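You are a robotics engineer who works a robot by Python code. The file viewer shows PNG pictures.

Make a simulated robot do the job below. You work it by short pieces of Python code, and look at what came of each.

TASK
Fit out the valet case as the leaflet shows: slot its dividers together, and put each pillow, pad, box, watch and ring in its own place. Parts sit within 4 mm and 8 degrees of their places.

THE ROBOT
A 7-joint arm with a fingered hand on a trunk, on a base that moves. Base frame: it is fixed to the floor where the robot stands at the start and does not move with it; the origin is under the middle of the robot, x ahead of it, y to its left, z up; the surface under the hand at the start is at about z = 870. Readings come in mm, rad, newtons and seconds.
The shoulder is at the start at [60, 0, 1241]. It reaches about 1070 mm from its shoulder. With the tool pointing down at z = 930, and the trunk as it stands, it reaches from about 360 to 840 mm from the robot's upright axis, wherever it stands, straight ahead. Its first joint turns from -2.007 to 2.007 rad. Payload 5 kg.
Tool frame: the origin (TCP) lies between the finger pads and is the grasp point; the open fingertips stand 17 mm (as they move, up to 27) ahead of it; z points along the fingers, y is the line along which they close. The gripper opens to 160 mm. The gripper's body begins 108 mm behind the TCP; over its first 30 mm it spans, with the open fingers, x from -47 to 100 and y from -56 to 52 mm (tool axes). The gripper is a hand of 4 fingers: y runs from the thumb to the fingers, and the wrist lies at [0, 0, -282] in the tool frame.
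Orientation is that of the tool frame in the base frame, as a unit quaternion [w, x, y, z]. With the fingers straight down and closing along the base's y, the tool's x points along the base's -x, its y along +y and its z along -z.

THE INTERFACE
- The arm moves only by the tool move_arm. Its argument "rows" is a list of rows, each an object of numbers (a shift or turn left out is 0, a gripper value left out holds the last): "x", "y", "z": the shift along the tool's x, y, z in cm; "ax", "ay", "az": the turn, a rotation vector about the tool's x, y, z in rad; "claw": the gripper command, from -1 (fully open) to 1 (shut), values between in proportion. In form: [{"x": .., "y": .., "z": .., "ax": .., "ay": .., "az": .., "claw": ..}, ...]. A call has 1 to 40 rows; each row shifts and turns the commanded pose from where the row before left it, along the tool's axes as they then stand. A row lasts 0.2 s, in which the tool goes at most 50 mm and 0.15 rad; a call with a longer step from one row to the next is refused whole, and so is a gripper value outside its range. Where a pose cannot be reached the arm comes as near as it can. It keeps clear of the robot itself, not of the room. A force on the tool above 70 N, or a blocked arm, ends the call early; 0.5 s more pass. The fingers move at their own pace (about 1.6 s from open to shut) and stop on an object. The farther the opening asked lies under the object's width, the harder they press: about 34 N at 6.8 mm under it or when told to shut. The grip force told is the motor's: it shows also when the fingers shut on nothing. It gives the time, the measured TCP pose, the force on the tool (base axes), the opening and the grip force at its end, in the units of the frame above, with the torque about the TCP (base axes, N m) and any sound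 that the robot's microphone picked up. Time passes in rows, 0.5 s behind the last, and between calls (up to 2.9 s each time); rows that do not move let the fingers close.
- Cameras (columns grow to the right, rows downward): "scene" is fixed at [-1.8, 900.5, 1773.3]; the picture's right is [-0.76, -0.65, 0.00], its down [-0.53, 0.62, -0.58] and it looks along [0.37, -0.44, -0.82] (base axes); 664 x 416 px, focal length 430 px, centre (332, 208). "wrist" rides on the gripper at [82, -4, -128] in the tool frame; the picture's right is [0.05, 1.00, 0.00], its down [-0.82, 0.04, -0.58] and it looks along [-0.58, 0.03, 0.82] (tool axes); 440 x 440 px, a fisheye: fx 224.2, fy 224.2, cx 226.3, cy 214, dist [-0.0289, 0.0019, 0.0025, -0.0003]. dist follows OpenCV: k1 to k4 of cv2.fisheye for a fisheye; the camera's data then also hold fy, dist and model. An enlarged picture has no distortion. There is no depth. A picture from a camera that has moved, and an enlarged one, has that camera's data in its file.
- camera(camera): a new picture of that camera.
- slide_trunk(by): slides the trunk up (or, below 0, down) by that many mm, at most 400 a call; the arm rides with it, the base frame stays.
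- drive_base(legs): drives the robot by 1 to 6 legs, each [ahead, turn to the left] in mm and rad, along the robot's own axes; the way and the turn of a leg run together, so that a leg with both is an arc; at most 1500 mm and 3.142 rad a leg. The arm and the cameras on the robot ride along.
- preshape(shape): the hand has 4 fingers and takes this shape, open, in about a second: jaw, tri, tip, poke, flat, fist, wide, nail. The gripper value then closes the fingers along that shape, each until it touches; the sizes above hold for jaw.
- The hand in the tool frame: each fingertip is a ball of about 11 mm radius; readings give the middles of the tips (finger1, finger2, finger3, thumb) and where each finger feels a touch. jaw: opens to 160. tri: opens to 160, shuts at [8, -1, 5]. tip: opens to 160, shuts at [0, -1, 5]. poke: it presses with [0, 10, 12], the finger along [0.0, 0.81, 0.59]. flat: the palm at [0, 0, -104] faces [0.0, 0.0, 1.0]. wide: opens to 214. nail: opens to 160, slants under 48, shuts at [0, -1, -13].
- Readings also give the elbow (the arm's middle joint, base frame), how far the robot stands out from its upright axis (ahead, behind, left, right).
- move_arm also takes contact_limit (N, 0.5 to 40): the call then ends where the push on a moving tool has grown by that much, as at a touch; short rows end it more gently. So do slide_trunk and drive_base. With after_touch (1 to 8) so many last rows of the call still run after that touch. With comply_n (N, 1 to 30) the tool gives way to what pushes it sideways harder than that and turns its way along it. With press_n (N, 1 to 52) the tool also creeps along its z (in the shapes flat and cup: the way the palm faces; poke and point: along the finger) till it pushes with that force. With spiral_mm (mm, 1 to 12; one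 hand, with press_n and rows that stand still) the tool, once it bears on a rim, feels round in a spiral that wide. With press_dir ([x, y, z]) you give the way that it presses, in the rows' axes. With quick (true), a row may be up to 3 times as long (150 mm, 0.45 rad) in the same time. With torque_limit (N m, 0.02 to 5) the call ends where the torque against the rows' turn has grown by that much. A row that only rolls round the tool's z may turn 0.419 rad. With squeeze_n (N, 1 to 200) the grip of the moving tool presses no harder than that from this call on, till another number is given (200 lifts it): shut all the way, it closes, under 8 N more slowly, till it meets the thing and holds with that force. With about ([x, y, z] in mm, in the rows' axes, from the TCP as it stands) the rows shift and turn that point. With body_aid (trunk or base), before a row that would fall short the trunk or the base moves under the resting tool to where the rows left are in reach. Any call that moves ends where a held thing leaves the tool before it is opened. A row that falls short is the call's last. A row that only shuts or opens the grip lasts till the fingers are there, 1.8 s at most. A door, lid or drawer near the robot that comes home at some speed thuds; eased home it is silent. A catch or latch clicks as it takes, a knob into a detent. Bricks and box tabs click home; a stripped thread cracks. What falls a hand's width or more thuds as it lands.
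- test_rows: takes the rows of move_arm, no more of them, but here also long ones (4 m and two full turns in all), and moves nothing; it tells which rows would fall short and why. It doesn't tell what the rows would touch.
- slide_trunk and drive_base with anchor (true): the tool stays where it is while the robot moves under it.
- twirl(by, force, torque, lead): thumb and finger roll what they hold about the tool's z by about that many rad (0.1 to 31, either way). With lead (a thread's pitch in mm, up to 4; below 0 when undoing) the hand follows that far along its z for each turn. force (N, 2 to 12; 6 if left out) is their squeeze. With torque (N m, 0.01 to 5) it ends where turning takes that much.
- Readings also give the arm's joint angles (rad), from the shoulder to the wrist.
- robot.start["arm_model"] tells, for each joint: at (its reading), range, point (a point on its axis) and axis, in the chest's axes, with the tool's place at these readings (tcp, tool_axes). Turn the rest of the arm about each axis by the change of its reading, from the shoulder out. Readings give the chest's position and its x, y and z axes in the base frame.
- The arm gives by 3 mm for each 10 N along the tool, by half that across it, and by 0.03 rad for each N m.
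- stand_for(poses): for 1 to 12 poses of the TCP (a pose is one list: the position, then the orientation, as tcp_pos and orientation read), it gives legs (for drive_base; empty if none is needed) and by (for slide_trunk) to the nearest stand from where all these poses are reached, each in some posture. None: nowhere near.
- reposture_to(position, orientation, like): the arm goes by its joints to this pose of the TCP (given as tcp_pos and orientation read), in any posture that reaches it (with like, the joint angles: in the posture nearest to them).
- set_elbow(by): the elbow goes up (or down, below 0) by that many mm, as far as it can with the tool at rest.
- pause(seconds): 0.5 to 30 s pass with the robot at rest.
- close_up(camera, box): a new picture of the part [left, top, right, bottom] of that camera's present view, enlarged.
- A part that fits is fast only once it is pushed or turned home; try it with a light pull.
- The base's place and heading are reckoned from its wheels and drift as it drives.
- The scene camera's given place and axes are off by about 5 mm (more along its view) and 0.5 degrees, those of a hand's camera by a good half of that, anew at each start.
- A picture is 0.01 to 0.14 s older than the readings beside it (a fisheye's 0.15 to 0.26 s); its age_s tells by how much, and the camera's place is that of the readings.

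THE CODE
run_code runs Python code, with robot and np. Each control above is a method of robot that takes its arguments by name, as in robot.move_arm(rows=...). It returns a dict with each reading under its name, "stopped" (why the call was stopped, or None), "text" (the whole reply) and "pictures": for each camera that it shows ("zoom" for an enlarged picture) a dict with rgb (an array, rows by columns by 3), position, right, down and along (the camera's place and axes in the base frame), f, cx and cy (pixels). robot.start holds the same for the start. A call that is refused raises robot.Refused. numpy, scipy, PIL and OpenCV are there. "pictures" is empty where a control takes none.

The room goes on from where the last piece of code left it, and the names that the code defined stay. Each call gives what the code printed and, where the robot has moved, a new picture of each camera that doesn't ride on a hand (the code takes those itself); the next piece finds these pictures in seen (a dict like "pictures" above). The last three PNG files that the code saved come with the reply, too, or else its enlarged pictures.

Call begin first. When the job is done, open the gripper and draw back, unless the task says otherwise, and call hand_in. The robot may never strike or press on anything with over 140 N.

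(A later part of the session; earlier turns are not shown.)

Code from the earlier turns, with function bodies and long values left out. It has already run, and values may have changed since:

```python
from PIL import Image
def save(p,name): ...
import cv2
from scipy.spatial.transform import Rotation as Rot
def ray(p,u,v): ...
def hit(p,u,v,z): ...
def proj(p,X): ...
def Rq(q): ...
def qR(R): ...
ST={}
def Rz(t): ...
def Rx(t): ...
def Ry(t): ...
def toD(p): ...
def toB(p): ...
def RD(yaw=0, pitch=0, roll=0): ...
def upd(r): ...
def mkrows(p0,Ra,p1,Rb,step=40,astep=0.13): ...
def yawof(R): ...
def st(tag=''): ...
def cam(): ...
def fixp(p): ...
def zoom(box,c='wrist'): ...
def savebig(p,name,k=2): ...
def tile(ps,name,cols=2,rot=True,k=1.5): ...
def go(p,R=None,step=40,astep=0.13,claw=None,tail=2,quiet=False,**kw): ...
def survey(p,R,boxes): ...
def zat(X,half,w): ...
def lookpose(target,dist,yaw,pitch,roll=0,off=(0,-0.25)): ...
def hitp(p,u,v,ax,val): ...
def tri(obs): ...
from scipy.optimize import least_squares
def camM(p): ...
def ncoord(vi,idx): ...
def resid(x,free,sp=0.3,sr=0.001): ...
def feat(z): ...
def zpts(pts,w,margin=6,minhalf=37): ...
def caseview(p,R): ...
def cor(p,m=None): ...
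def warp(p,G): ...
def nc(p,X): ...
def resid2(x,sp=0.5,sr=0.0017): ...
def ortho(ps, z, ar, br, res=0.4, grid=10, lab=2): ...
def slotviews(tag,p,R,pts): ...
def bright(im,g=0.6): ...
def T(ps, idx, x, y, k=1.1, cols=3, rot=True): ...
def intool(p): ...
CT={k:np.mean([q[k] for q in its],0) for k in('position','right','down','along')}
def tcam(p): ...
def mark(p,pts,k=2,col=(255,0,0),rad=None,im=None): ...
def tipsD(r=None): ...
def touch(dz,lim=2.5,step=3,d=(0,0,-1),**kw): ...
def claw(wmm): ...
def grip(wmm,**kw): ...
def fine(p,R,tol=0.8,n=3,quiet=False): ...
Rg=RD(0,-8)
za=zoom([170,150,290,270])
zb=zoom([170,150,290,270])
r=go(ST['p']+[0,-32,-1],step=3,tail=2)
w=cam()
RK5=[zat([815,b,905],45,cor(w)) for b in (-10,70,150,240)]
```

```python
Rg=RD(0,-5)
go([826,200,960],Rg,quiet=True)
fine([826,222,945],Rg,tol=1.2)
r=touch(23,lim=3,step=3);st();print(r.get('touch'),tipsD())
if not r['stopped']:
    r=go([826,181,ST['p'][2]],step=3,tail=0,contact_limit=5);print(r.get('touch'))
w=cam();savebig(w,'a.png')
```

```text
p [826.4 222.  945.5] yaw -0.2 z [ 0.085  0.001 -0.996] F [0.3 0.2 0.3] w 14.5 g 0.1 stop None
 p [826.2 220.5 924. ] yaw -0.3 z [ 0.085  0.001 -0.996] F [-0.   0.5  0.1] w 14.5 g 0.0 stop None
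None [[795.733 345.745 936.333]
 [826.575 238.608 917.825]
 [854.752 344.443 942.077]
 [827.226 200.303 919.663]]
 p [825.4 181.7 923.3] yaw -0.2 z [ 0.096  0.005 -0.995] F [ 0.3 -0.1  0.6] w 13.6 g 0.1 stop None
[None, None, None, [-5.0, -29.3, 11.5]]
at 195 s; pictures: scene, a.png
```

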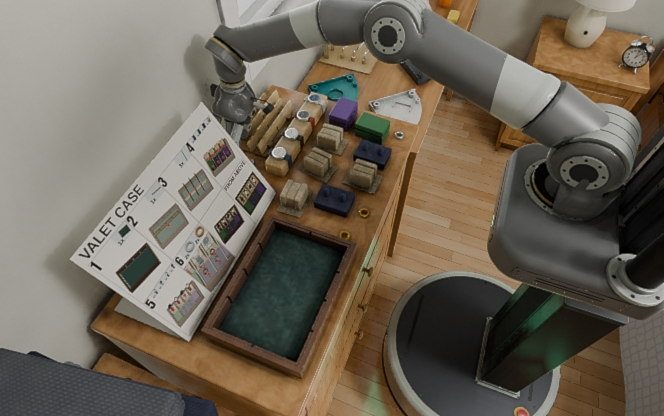

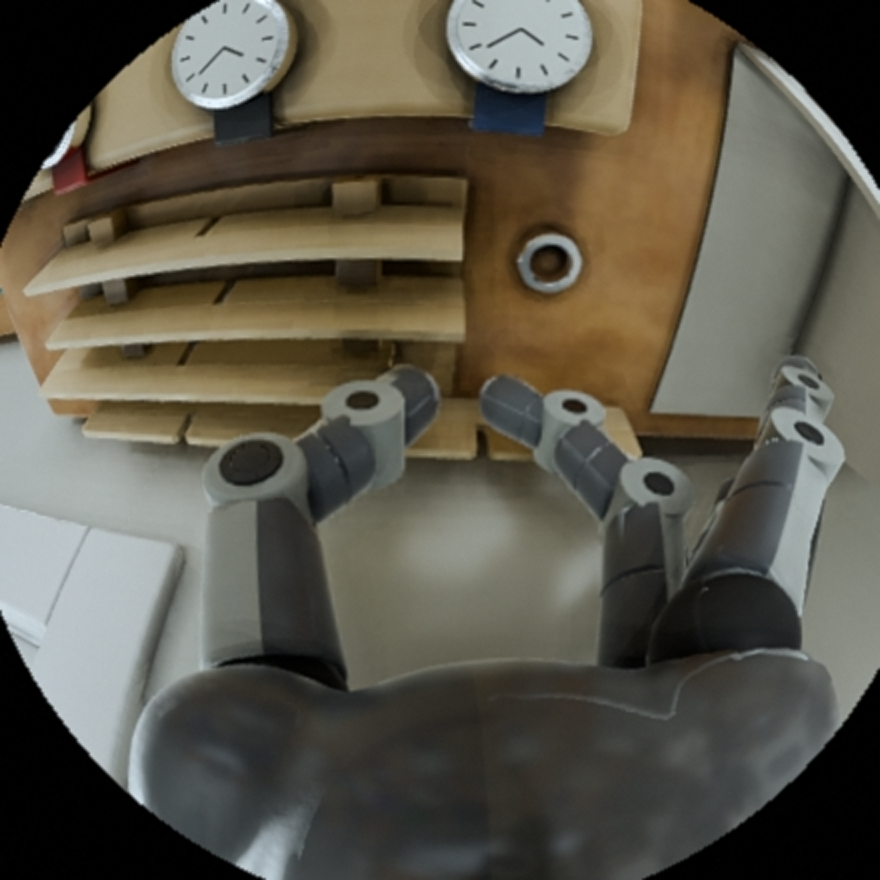

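```python
go(ST['p']+[0,6,0],quiet=True);go(ST['p']+[0,0,40],step=15,quiet=True)
go([730,130,1020],RD(0),quiet=True)
r=upd(robot.preshape(shape='jaw'));grip(40);grip(12)
go([760,150,1000],RD(-90),quiet=True)
Rg=RD(-90,0,-13)
go([825,168,970],Rg)
r=touch(38,lim=2,step=2,d=(1,0,0));st();print(r.get('touch'),r['fingertips'],r['moment'])
w=cam();savebig(w,'a.png')
go(ST['p']+[-12,0,0])
```

```text
p [824.4 169.7 969. ] yaw -90.1 z [ 0.229 -0.001 -0.973] F [ 0.6  0.6 -0.4] w 11.3 g 0.1 stop None
 p [850.1 167.8 969.3] yaw -90.1 z [ 0.232 -0.001 -0.973] F [-1.3 -0.2  0.3] w 11.1 g 0.1 stop stopped in row 14: the force on the tool changed by as much as was asked; the commanded pose now lies on the row's line, as far along as the tool got
 p [850.1 167.8 969.3] yaw -90.1 z [ 0.232 -0.001 -0.973] F [-1.3 -0.2  0.3] w 11.1 g 0.1 stop stopped in row 14: the force on the tool changed by as much as was asked; the commanded pose now lies on the row's line, as far along as the tool got
[[29.8, 64.5, -45.6], None, None, None] [[30.6, 16.0, 6.0], [-0.2, 17.4, 7.7], [-30.1, 15.5, 6.3], [-0.6, -19.0, 3.7]] [0.02, -0.11, -0.01]
 p [838.  166.8 968.7] yaw -90.1 z [ 0.232 -0.001 -0.973] F [-0.4 -0.3  0. ] w 11.4 g 0.0 stop None
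at 213 s; pictures: scene, a.png
```

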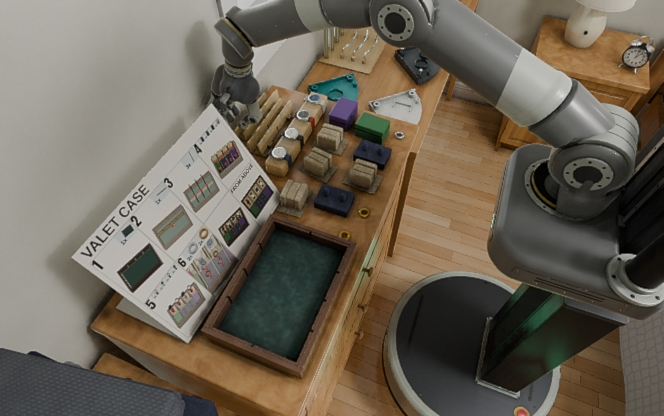

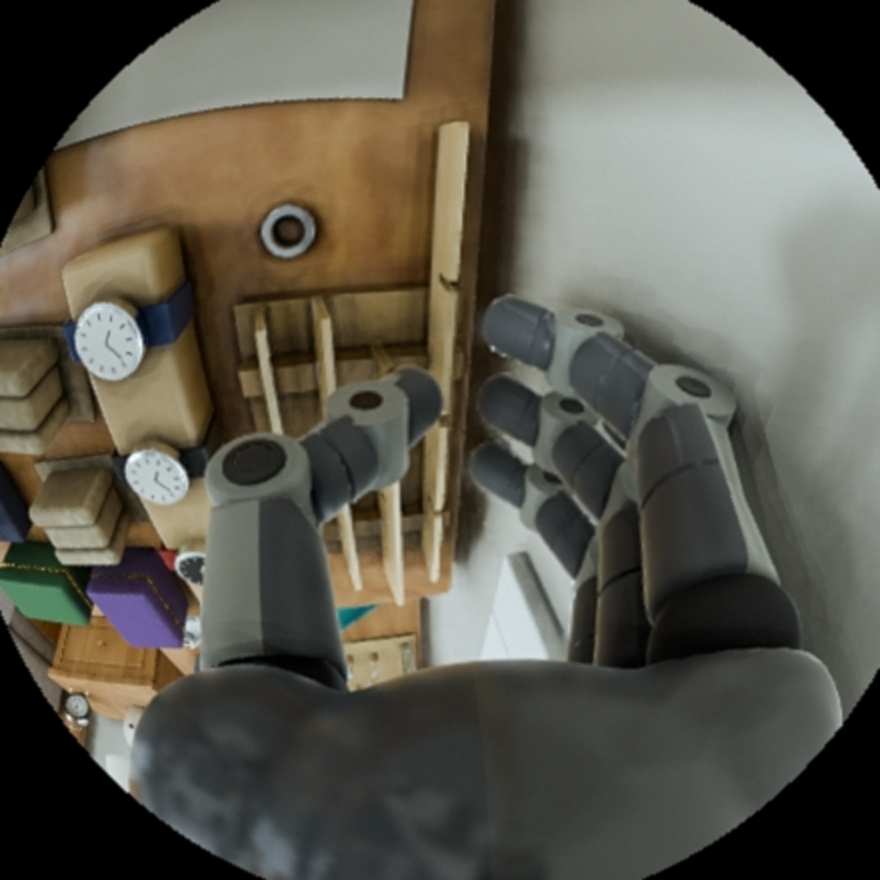

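```python
Rg=RD(-90,0,-16.5)
go([842,172,945],Rg)
fine([850.5,172,935],Rg,tol=1.2)
w=cam();W=cor(w)
za=zoom([170,50,290,170]);zb=zoom([170,140,290,260])
im=[mark(cor(z),[[855,b,912] for b in (269,230,197,128,59)],k=1.5) for z in(za,zb)]
tile(im,'a.png',rot=False,k=1)
tile([ortho([za,zb],912,(810,890),(90,280),res=0.15,grid=5,lab=2)],'b.png',cols=1,rot=False,k=1)
print(tipsD())
```

```text
p [842.  172.7 945.7] yaw -90.1 z [ 0.284  0.003 -0.959] F [ 0.4  0.1 -0.4] w 11.4 g 0.0 stop None
 p [850.7 172.7 935.8] yaw -89.6 z [ 0.284  0.005 -0.959] F [ 0.3 -0.2  0.3] w 11.4 g 0.2 stop None
[[868.861 202.829 935.576]
 [869.591 172.639 933.353]
 [867.57  142.723 934.072]
 [833.555 172.017 926.859]]
at 217 s; pictures: scene, a.png, b.png
```

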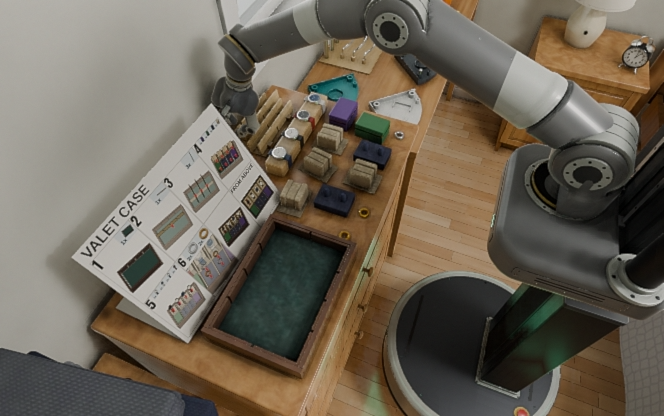

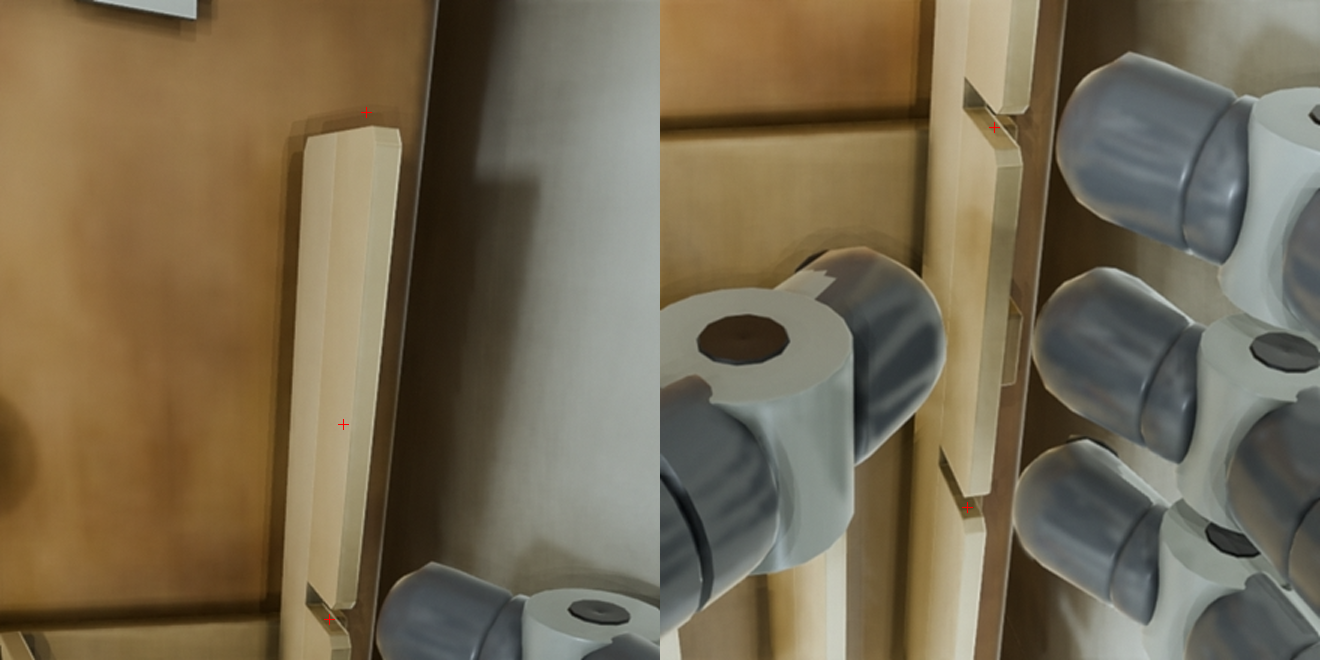

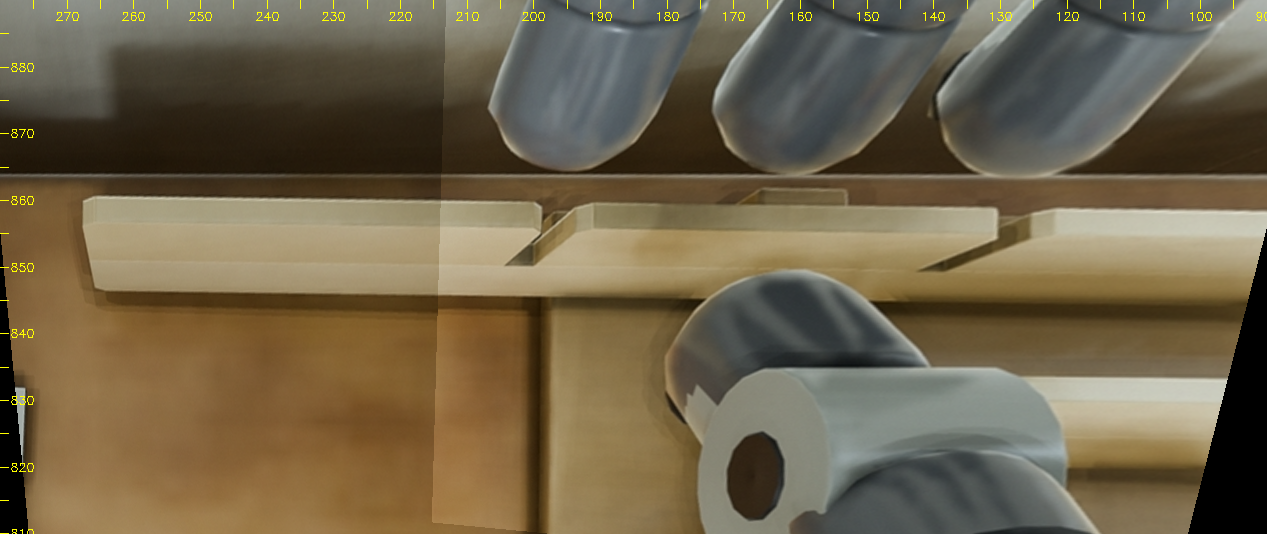

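```python
r=go(ST['p']+[1.5,2,-8],step=3,tail=0,contact_limit=2.5)
r=touch(18,lim=2.5,step=2);st();print(r.get('touch'),tipsD())
w=cam();savebig(w,'a.png');savebig(zoom([170,140,290,260]),'b.png',1.5)
```

```text
p [850.5 174.4 929.1] yaw -89.6 z [ 0.284  0.005 -0.959] F [-1.1 -0.4  0.5] w 11.4 g 0.0 stop None
 p [849.5 175.7 911.2] yaw -89.6 z [ 0.284  0.005 -0.959] F [ 0.3 -1.  -0.4] w 11.5 g 0.1 stop None
None [[867.626 205.851 910.976]
 [868.355 175.661 908.753]
 [866.335 145.745 909.472]
 [832.32  175.04  902.259]]
at 220 s; pictures: scene, a.png, b.png
```

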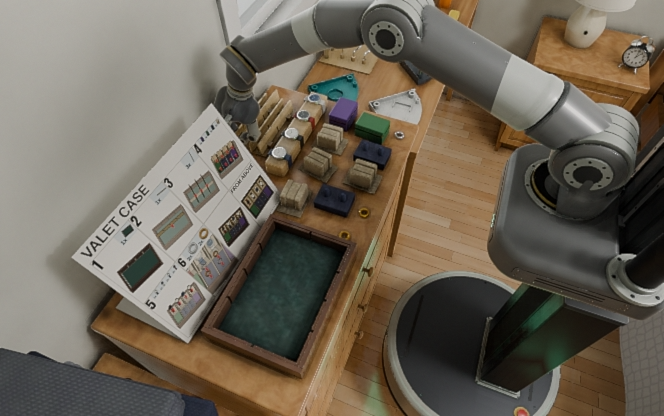

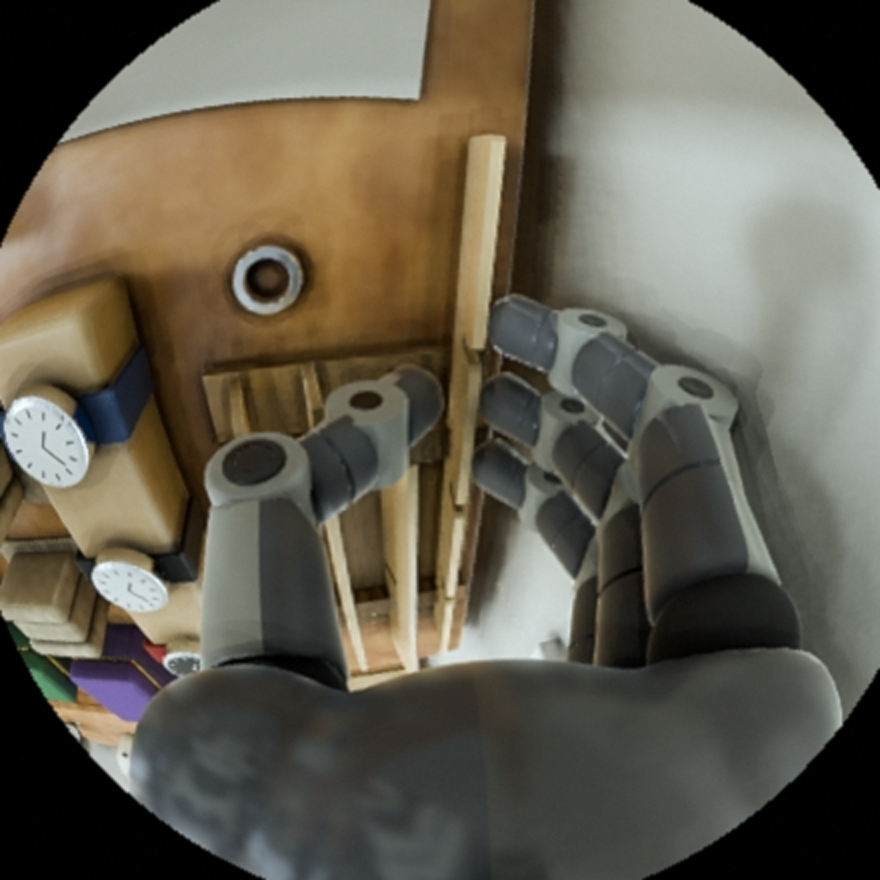

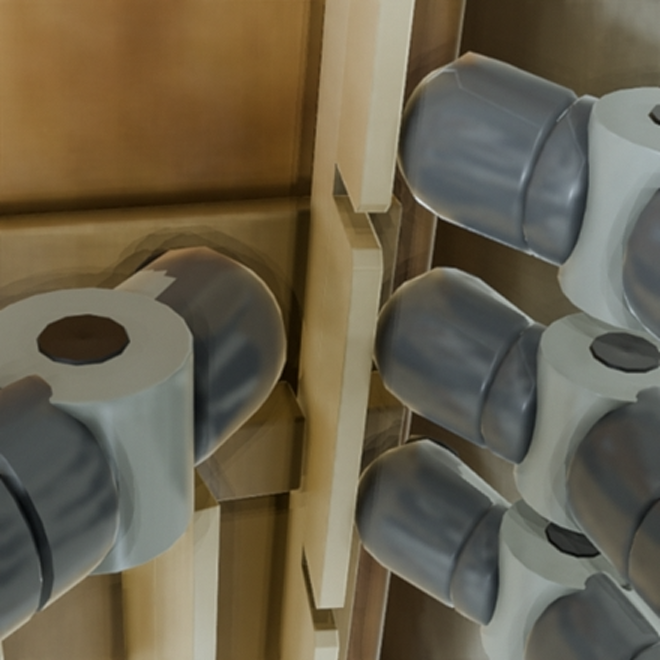

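```python
r=touch(3.5,lim=2.5,step=1.5,d=(0.4,0,-1));st();print(r.get('touch'))
r=upd(robot.move_arm(rows=[dict(claw=claw(1.0)),{},{}],squeeze_n=14));st();print(r.get('touch'),r['fingertips'],r['moment'])
za=zoom([170,140,290,260])
r=go(ST['p']+[-0.5,0,7],step=2,tail=0,contact_limit=6);print(r.get('touch'),r['fingertips'],r['moment'])
zb=zoom([170,140,290,260]);tile([za,zb],'b.png',rot=False)
w=cam();savebig(w,'a.png')
```

```text
p [851.4 176.1 906.4] yaw -89.6 z [ 0.284  0.005 -0.959] F [-0.3  0.2  0.6] w 11.5 g 0.0 stop None
None
 p [851.4 175.9 906.2] yaw -89.5 z [ 0.284  0.005 -0.959] F [ 0.4 -0.2  0.2] w 0.4 g 14.0 stop None
[[29.9, 2.1, 4.5], [0.0, 0.9, 4.5], [-30.2, 1.9, 5.5], [-0.2, -1.6, 5.2]] [[29.7, 10.8, 6.0], [0.4, 10.0, 5.7], [-29.7, 9.9, 5.7], [-0.8, -11.7, 3.3]] [-0.02, -0.02, 0.01]
 p [851.2 175.1 913.4] yaw -89.7 z [ 0.283  0.006 -0.959] F [-0.3 -0.7 -0.3] w 0.4 g 14.1 stop None
[[29.7, 1.4, 5.1], [-0.3, 2.7, 5.5], [-29.5, 0.5, 5.2], [0.0, -1.5, 4.7]] [[29.7, 10.8, 6.0], [0.4, 10.0, 5.7], [-29.7, 9.9, 5.7], [-0.8, -11.7, 3.3]] [-0.02, 0.0, 0.01]
at 224 s; pictures: scene, b.png, a.png
```

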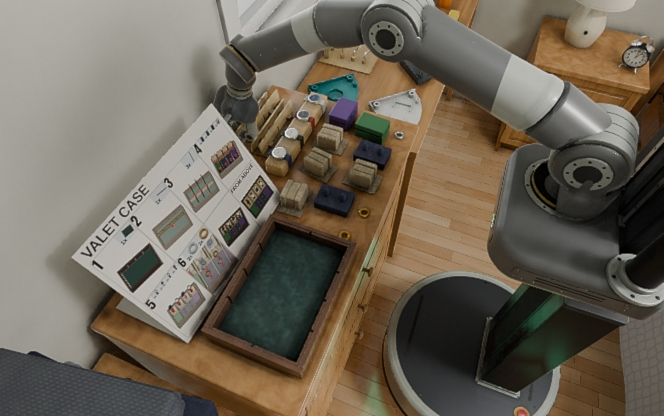

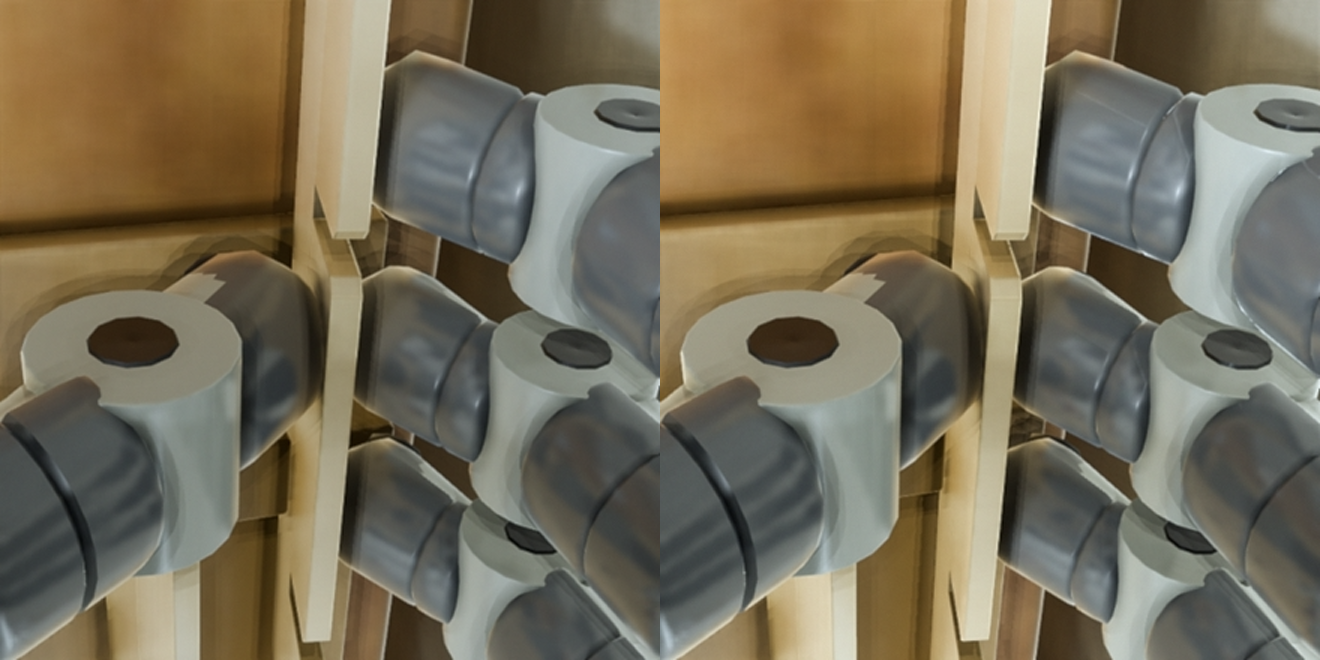

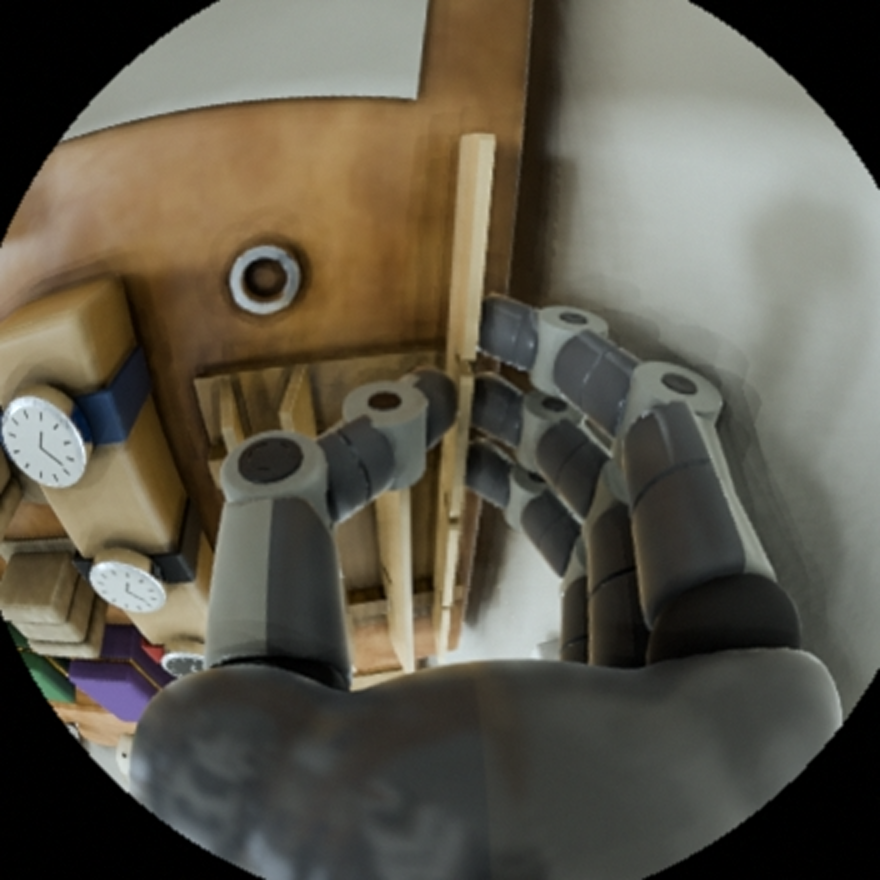

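```python
ims=[]
for i in range(3):
    r=go(ST['p']+[-0.7,0,6],step=2,tail=0,contact_limit=6);print(r['moment'])
    w=cam();z=zoom([70,90,270,290])
    ims.append(mark(cor(z),[[752,186,878],[781.6,216,880],[770,184,912],[799.5,186.5,912]],k=1.2))
tile(ims,'a.png',cols=3,rot=False,k=1)
```

```text
p [850.4 175.3 916.7] yaw -89.7 z [ 0.283  0.006 -0.959] F [ 0.7 -0.2 -0.3] w 0.5 g 14.3 stop None
[0.0, 0.04, -0.01]
 p [850.3 175.1 925.5] yaw -89.6 z [ 0.284  0.005 -0.959] F [ 0.2  0.2 -0.1] w 0.2 g 13.8 stop None
[-0.01, 0.03, -0.01]
 p [849.4 177.4 932.4] yaw -89.7 z [ 0.283  0.006 -0.959] F [ 0.3  0.1 -0.2] w 0.2 g 14.6 stop None
[0.02, 0.0, 0.0]
at 228 s; pictures: scene, a.png
```

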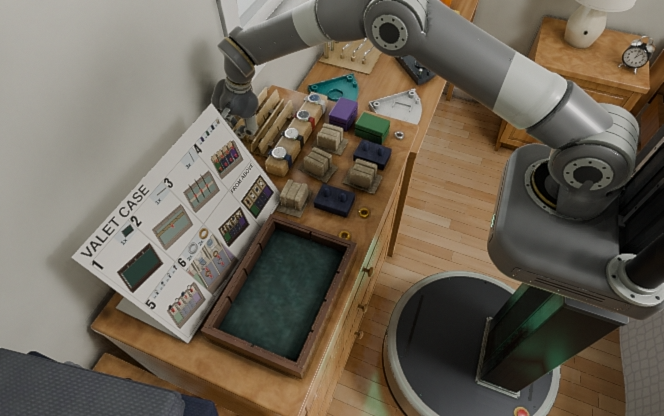

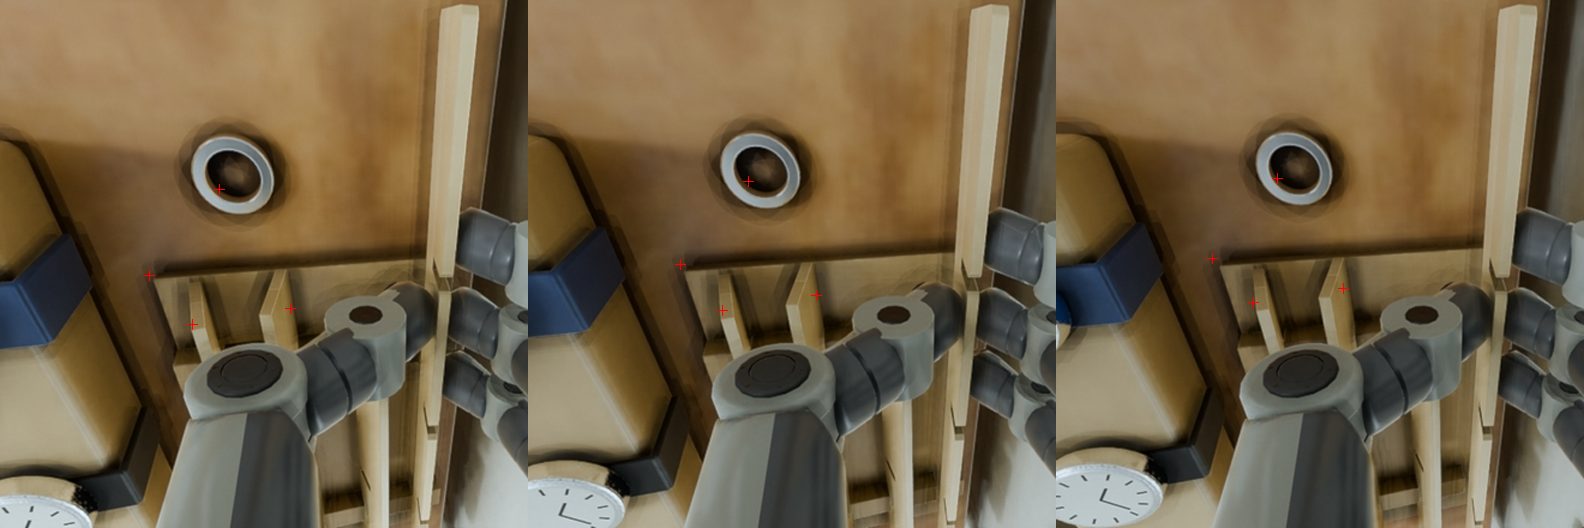

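```python
go([846,165,960],step=6,contact_limit=8,tail=0)
go([790,140,995],step=15)
go([600,140,1000],RD(-90,0,-8),step=25,astep=0.05)
go([523,400,1000],RD(-90,0,-8),step=25)
go([523,574,985],RD(-90,0,-8),step=25,tail=3)
print(ST['r'].get('touch'))
w=cam();savebig(w,'a.png')
zn=zoom([205,35,279,109]);zm=zoom([195,150,269,224]);zf=zoom([185,260,259,334])
tile([zn,zm,zf],'b.png',cols=3,rot=False,k=1.2)
```

```text
p [845.2 163.  959.4] yaw -89.7 z [ 0.283  0.006 -0.959] F [0.1 0.4 1. ] w 0.2 g 14.1 stop None
 p [790.6 141.5 993.9] yaw -89.7 z [ 0.28   0.004 -0.96 ] F [ 0.2 -0.3  0.1] w 0.2 g 13.8 stop None
 p [ 599.9  139.6 1000.4] yaw -90.0 z [ 0.14  -0.002 -0.99 ] F [-0.4  0.4  0.1] w 0.2 g 14.2 stop None
 p [ 524.4  395.8 1003. ] yaw -90.0 z [ 0.138 -0.003 -0.99 ] F [-0.5  0.4 -0.7] w 0.1 g 13.9 stop None
 p [522.6 577.1 985.5] yaw -90.0 z [ 0.141  0.006 -0.99 ] F [-0.2  0.7 -0.2] w 0.0 g 14.2 stop None
[[31.0, 1.9, 6.1], [0.0, 2.2, 4.2], [-30.1, -0.3, 5.6], [0.3, -1.6, 4.6]]
at 238 s; pictures: scene, a.png, b.png
```

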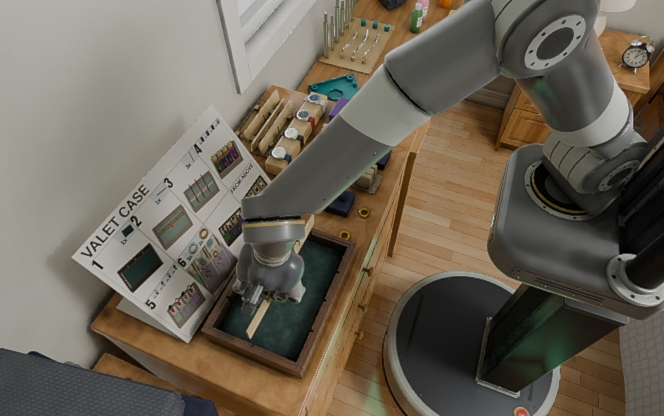

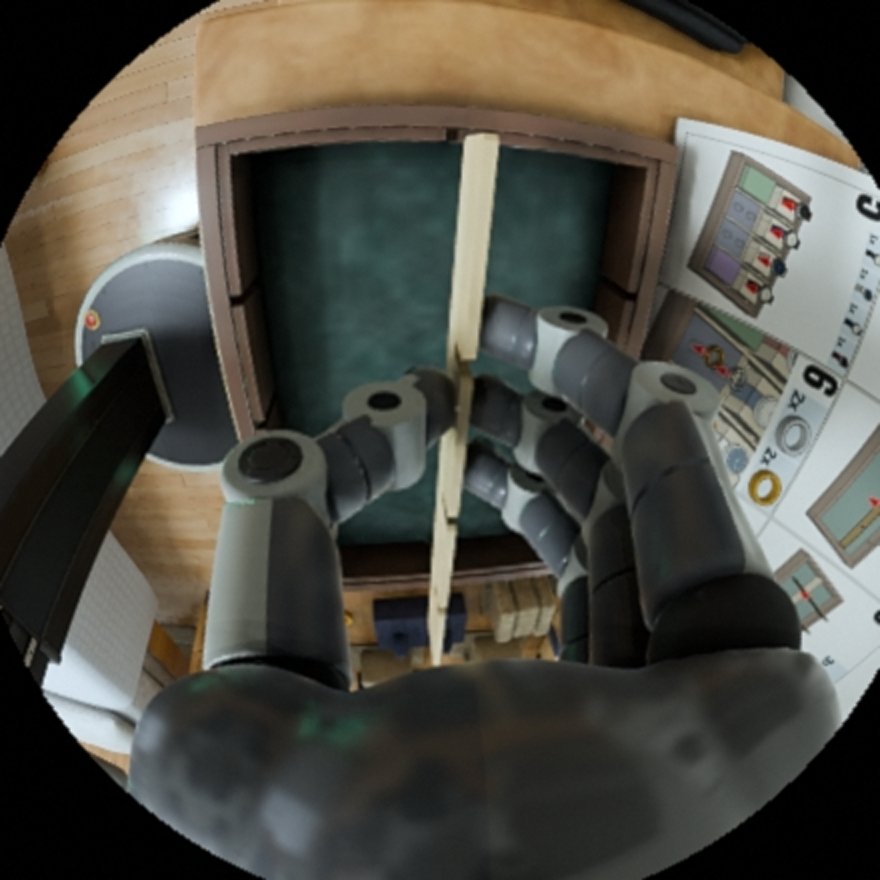

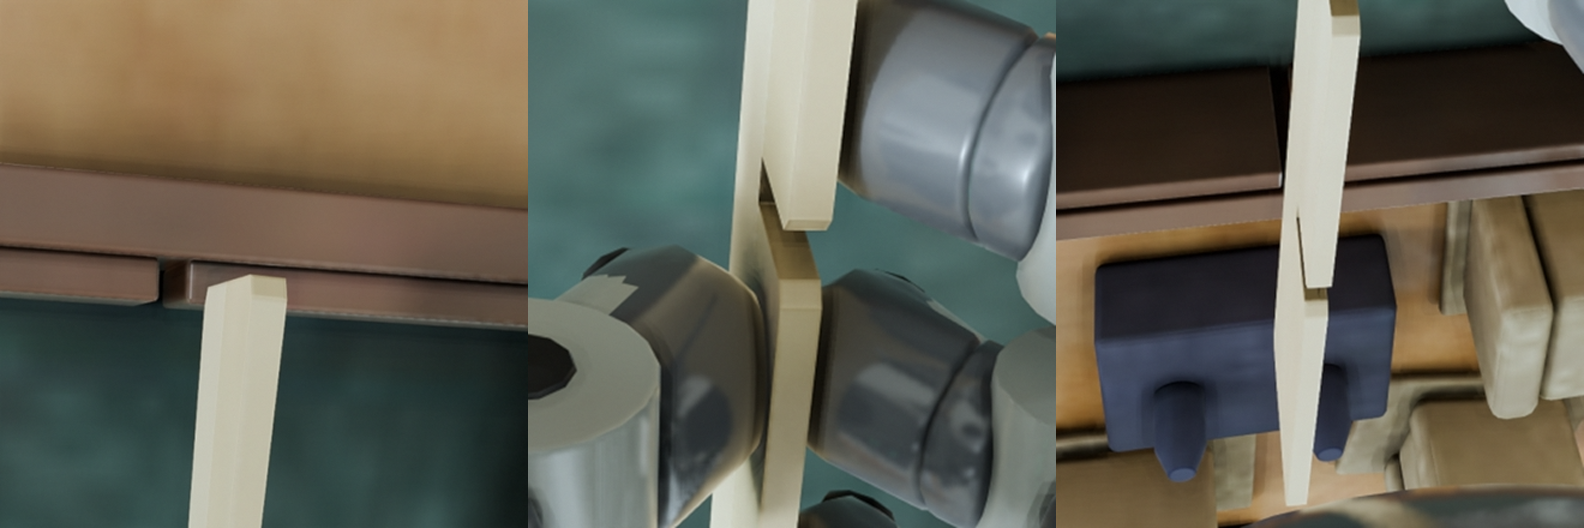

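```python
def crop(p,box,k=4):
    # sub-picture, enlarged k times, with its own camera data
    l,t,r_,b=box;q=dict(p)
    q['rgb']=cv2.resize(np.ascontiguousarray(np.asarray(p['rgb']).astype(np.uint8)[t:b,l:r_]),None,fx=k,fy=k,interpolation=cv2.INTER_CUBIC)
    q['f']=p['f']*k;q['cx']=(p['cx']-l+.5)*k-.5;q['cy']=(p['cy']-t+.5)*k-.5
    return q
def enh(im,lo=None,hi=None):
    im=np.asarray(im).astype(np.float32);bl=cv2.GaussianBlur(im,(0,0),8)
    return np.clip(bl*0.8+(im-bl)*3.0,0,255).astype(np.uint8)
def strip(ps,name,e=True):
    H=max(p['rgb'].shape[0] for p in ps)
    ims=[np.pad(enh(p['rgb']) if e else p['rgb'],((0,H-p['rgb'].shape[0]),(0,0),(0,0))) for p in ps]
    Image.fromarray(np.hstack(ims)).save(name)
    global STRIP;STRIP=ps
def SP(x,y):
    for p in STRIP:
        if x<p['rgb'].shape[1]: return (p,x,y)
        x-=p['rgb'].shape[1]
c1=crop(tcam(zn),(140,200,270,440),3);c2=crop(tcam(zm),(150,100,280,440),3);c3=crop(tcam(zf),(150,100,280,440),3)
strip([c1,c2,c3],'a.png')
```

```text
at 238 s; pictures: a.png
```

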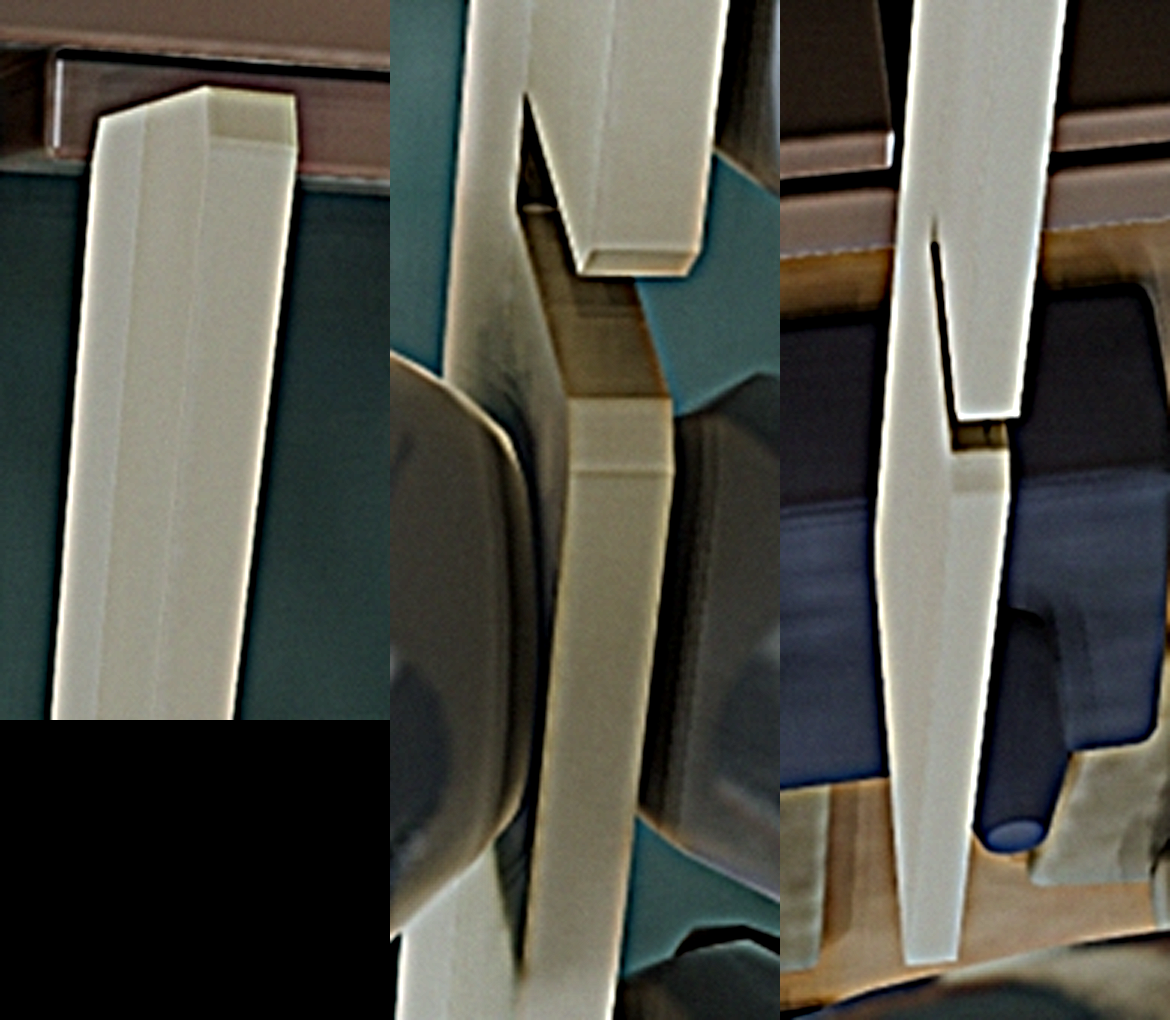

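```python
P_=69.4
def longpts(Lh,H,t,c,nw):
    h=t/2;P=P_
    return [((207,87),(Lh,-h,c)),((294,95),(Lh,h,c)),((209,133),(Lh-c,-h,0)),((296,142),(Lh-c,h,0)),((101,118),(Lh,-h,H-c)),((148,105),(Lh,-h,H/2)),((94,150),(Lh-c,-h,H)),
    ((591,251),(P+nw+c,-h,0)),((700,251),(P+nw+c,h,0)),((581,275),(P+nw,-h,c)),((687,275),(P+nw,h,c)),((526,90),(P+nw,-h,H/2)),((519,210),(P-nw,-h,H/2)),((569,397),(P-nw,-h,c)),((670,398),(P-nw,h,c)),((570,473),(P-nw-c,-h,0)),((673,473),(P-nw-c,h,0)),
    ((958,418),(-P+nw+c,-h,0)),((1019,417),(-P+nw+c,h,0)),((952,451),(-P-nw,-h,c)),((1007,449),(-P-nw,h,c)),((954,490),(-P-nw-c,-h,0)),((905,962),(-Lh+c,-h,0)),((957,960),(-Lh+c,h,0)),((877,545),(-Lh,-h,H-c))]
def rl(x):
    R=Rot.from_rotvec(x[3:6]).as_matrix();o=[]
    for (u,v),X in longpts(*x[6:]):
        p,u,v=SP(u,v);o.append(proj(p,x[:3]+R@np.array(X))[0]-[u,v])
    return np.concatenate(o)
fl=least_squares(rl,[-47,1,-3,0.2,0,0,141.5,34,4,2,2.5],loss='soft_l1',f_scale=3)
print(fl.x[:3],np.degrees(fl.x[3:6]),fl.x[6:]);print(fl.fun.reshape(-1,2).round(0).T)
cov=np.linalg.inv(fl.jac.T@fl.jac)*4;print(np.sqrt(np.diag(cov)))
```

```text
[-49.754  -0.642  -5.339] [ 6.12  -0.169  1.398] [141.95   36.519   3.853   1.811   2.626]
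[[ 0.  1.  1.  2.  0.  0. -0.  0. -2. -1. -2.  1. -2. -1.  1.  0.  0.  2.
  -1. -0.  2. -1.  2. -1.  1.]
 [-3. -2.  3.  2. -0. -2. 10.  1.  3. -1.  1. -7. -6.  5.  6. -3. -2. -1.
  -3.  1. -0.  3.  0. -2.  7.]]
[0.16  0.033 0.221 0.003 0.001 0.    0.186 0.553 0.045 0.056 0.055]
at 238 s; pictures: none, as the robot has not moved
```

```python
CTR=camM(CT)
def toolpose(p):
    p=cor(p);R=camM(p)@CTR.T
    return np.array(p['position'])-R@CT['position'],R
HELD=dict(p=fl.x[:3].copy(),R=Rot.from_rotvec(fl.x[3:6]).as_matrix())
def tool_for(po,Ro):
    R=Ro@HELD['R'].T
    return np.array(po,float)-R@HELD['p'],R
def held_in(p):
    tp,R=toolpose(p);return tp+R@HELD['p'],R@HELD['R']
Ro=RD(-90)
tp,Rt=tool_for([523,527.9,919+36+6],Ro);print(tp)
fine(tp,Rt,tol=1.2)
def longcheck(name='a.png'):
    w=cam();W=cor(w)
    zn=zat([523,668,919],20,W);zf=zat([523,388,919],18,W)
    po,Rr=held_in(zn)
    nb=po+Rr@[142,0,36];fb=po+Rr@[-142,0,36]
    print('near bottom',nb.round(2),'far bottom',fb.round(2),'lean deg',np.degrees(np.arcsin(Rr[0,2])).round(2))
    ims=[]
    for z,b,X in((zn,668,nb),(zf,388,fb)):
        q=dict(z);q['rgb']=bright(z['rgb'],0.7)
        im=ortho(q,919,(511,535),(b-14,b+14),res=0.04,grid=1,lab=2)
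        for da in(-1.93,1.93):
            y=int((535-X[0]-da)/0.04);x=int((b+14-X[1])/0.04);cv2.drawMarker(im,(x,y),(255,0,0),0,14,1)
        ims.append(im)
    tile(ims,name,rot=False,k=1)
    return zn,zf,nb,fb
zn,zf,nb,fb=longcheck()
tile([zn,zf],'b.png',rot=False)
```

```text
[522.987 577.678 955.842]
 p [523.4 578.  955.9] yaw -88.5 z [ 0.106  0.005 -0.994] F [-0.4  0.3 -0.1] w 0.0 g 14.2 stop None
near bottom [523.12 669.98 924.8 ] far bottom [523.89 385.98 924.43] lean deg -0.04
at 240 s; pictures: scene, a.png, b.png
```

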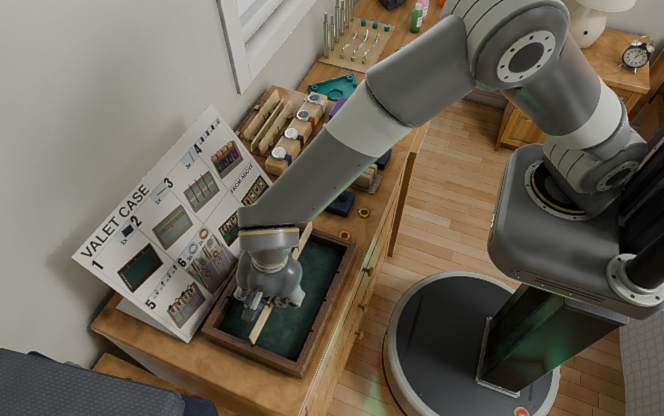

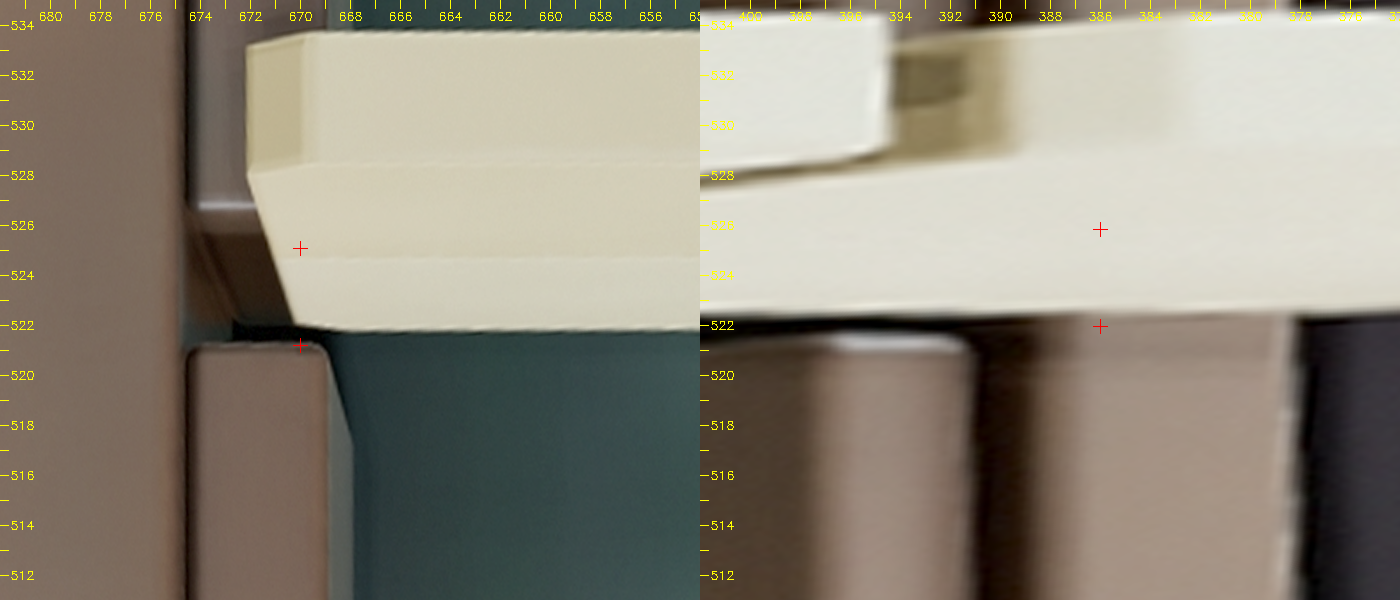

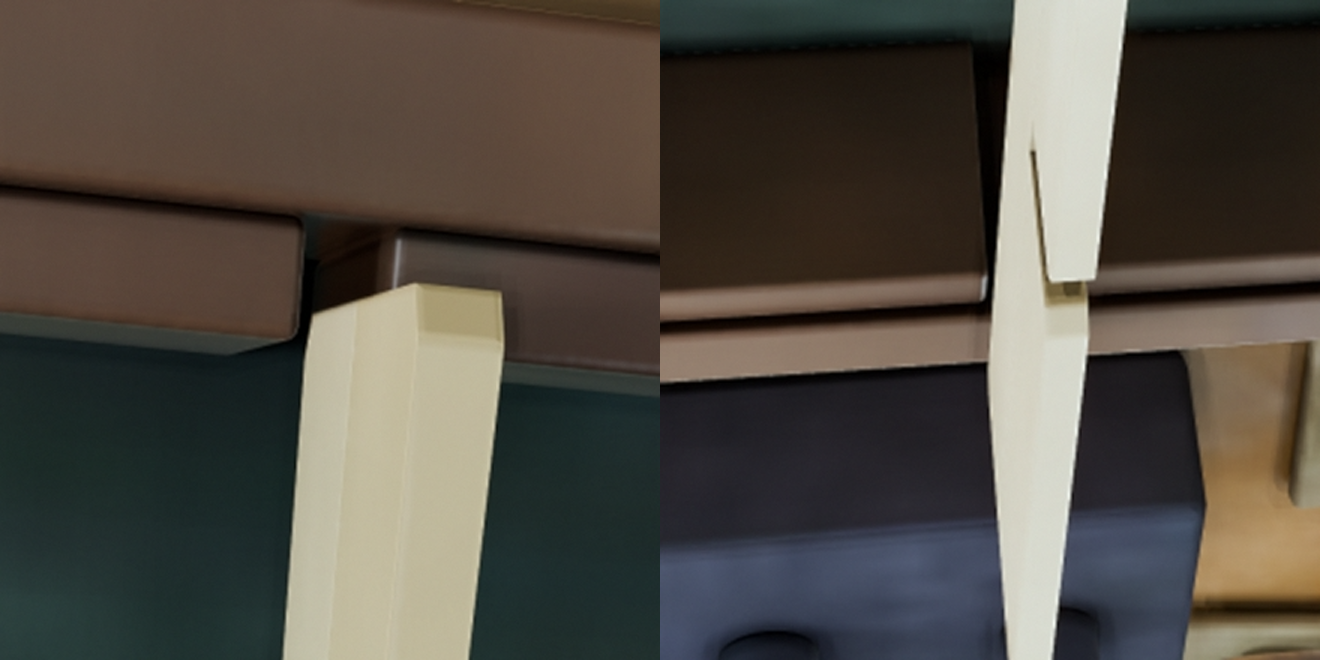

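```python
def nudge(d,rv=(0,0,0),about=None,tail=2,step=5,**kw):
    # shift (mm, dresser frame) and turn (deg, dresser frame) from the commanded pose
    d=np.array(d,float);Q=Rot.from_rotvec(np.radians(rv)).as_matrix()
    if about is not None: d=d+(Q-np.eye(3))@(ST['p']-np.array(about))
    return go(ST['p']+d,Q@ST['R'],step=step,tail=tail,**kw)
nudge([0.7,3.5,-2])
zn,zf,nb,fb=longcheck()
```

```text
p [523.7 580.6 954.1] yaw -88.5 z [ 0.106  0.005 -0.994] F [ 0.1  0.5 -0.5] w 0.0 g 14.1 stop None
near bottom [522.95 671.73 924.24] far bottom [523.11 387.73 924.8 ] lean deg -0.11
at 240 s; pictures: scene, a.png
```

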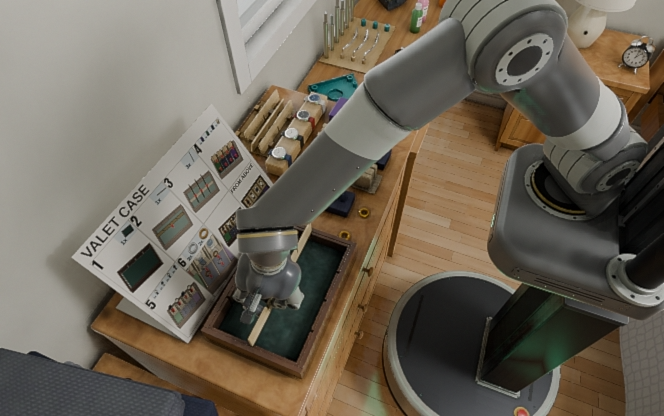

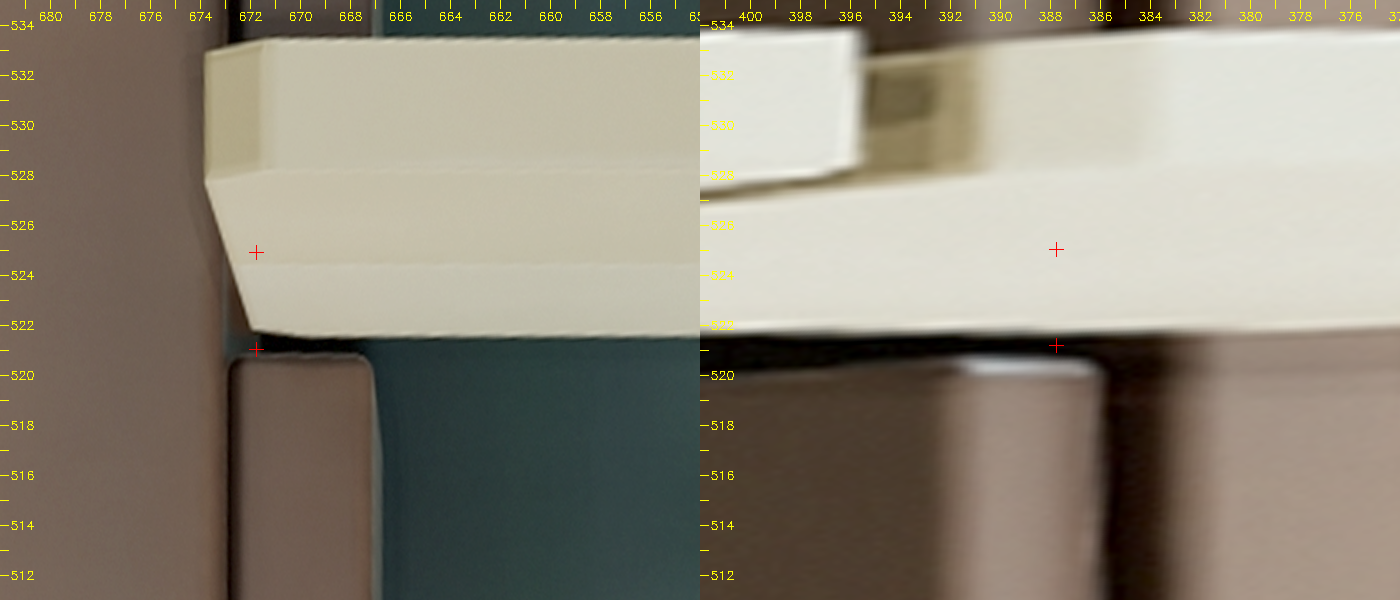

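```python
nudge([0.5,0,-2],tail=1)
r=touch(10,lim=2.5,step=1.5);st();print(r['moment'],r.get('touch'))
zn,zf,nb,fb=longcheck()
tile([zn,zf],'b.png',rot=False)
```

```text
p [523.3 580.  953.2] yaw -88.5 z [ 0.106  0.005 -0.994] F [-0.4 -0.4 -0.5] w 0.0 g 14.1 stop None
 p [524.1 579.8 943.3] yaw -88.5 z [ 0.106  0.005 -0.994] F [-0.1  0.3 -0.9] w 0.0 g 13.3 stop None
[0.02, -0.03, -0.01] [[30.6, 2.2, 5.4], [-0.1, 2.2, 4.5], [-29.8, 0.6, 5.3], [-0.4, -1.7, 4.5]]
near bottom [523.34 671.84 913.68] far bottom [524.25 387.84 913.64] lean deg -0.04
at 243 s; pictures: scene, a.png, b.png
```

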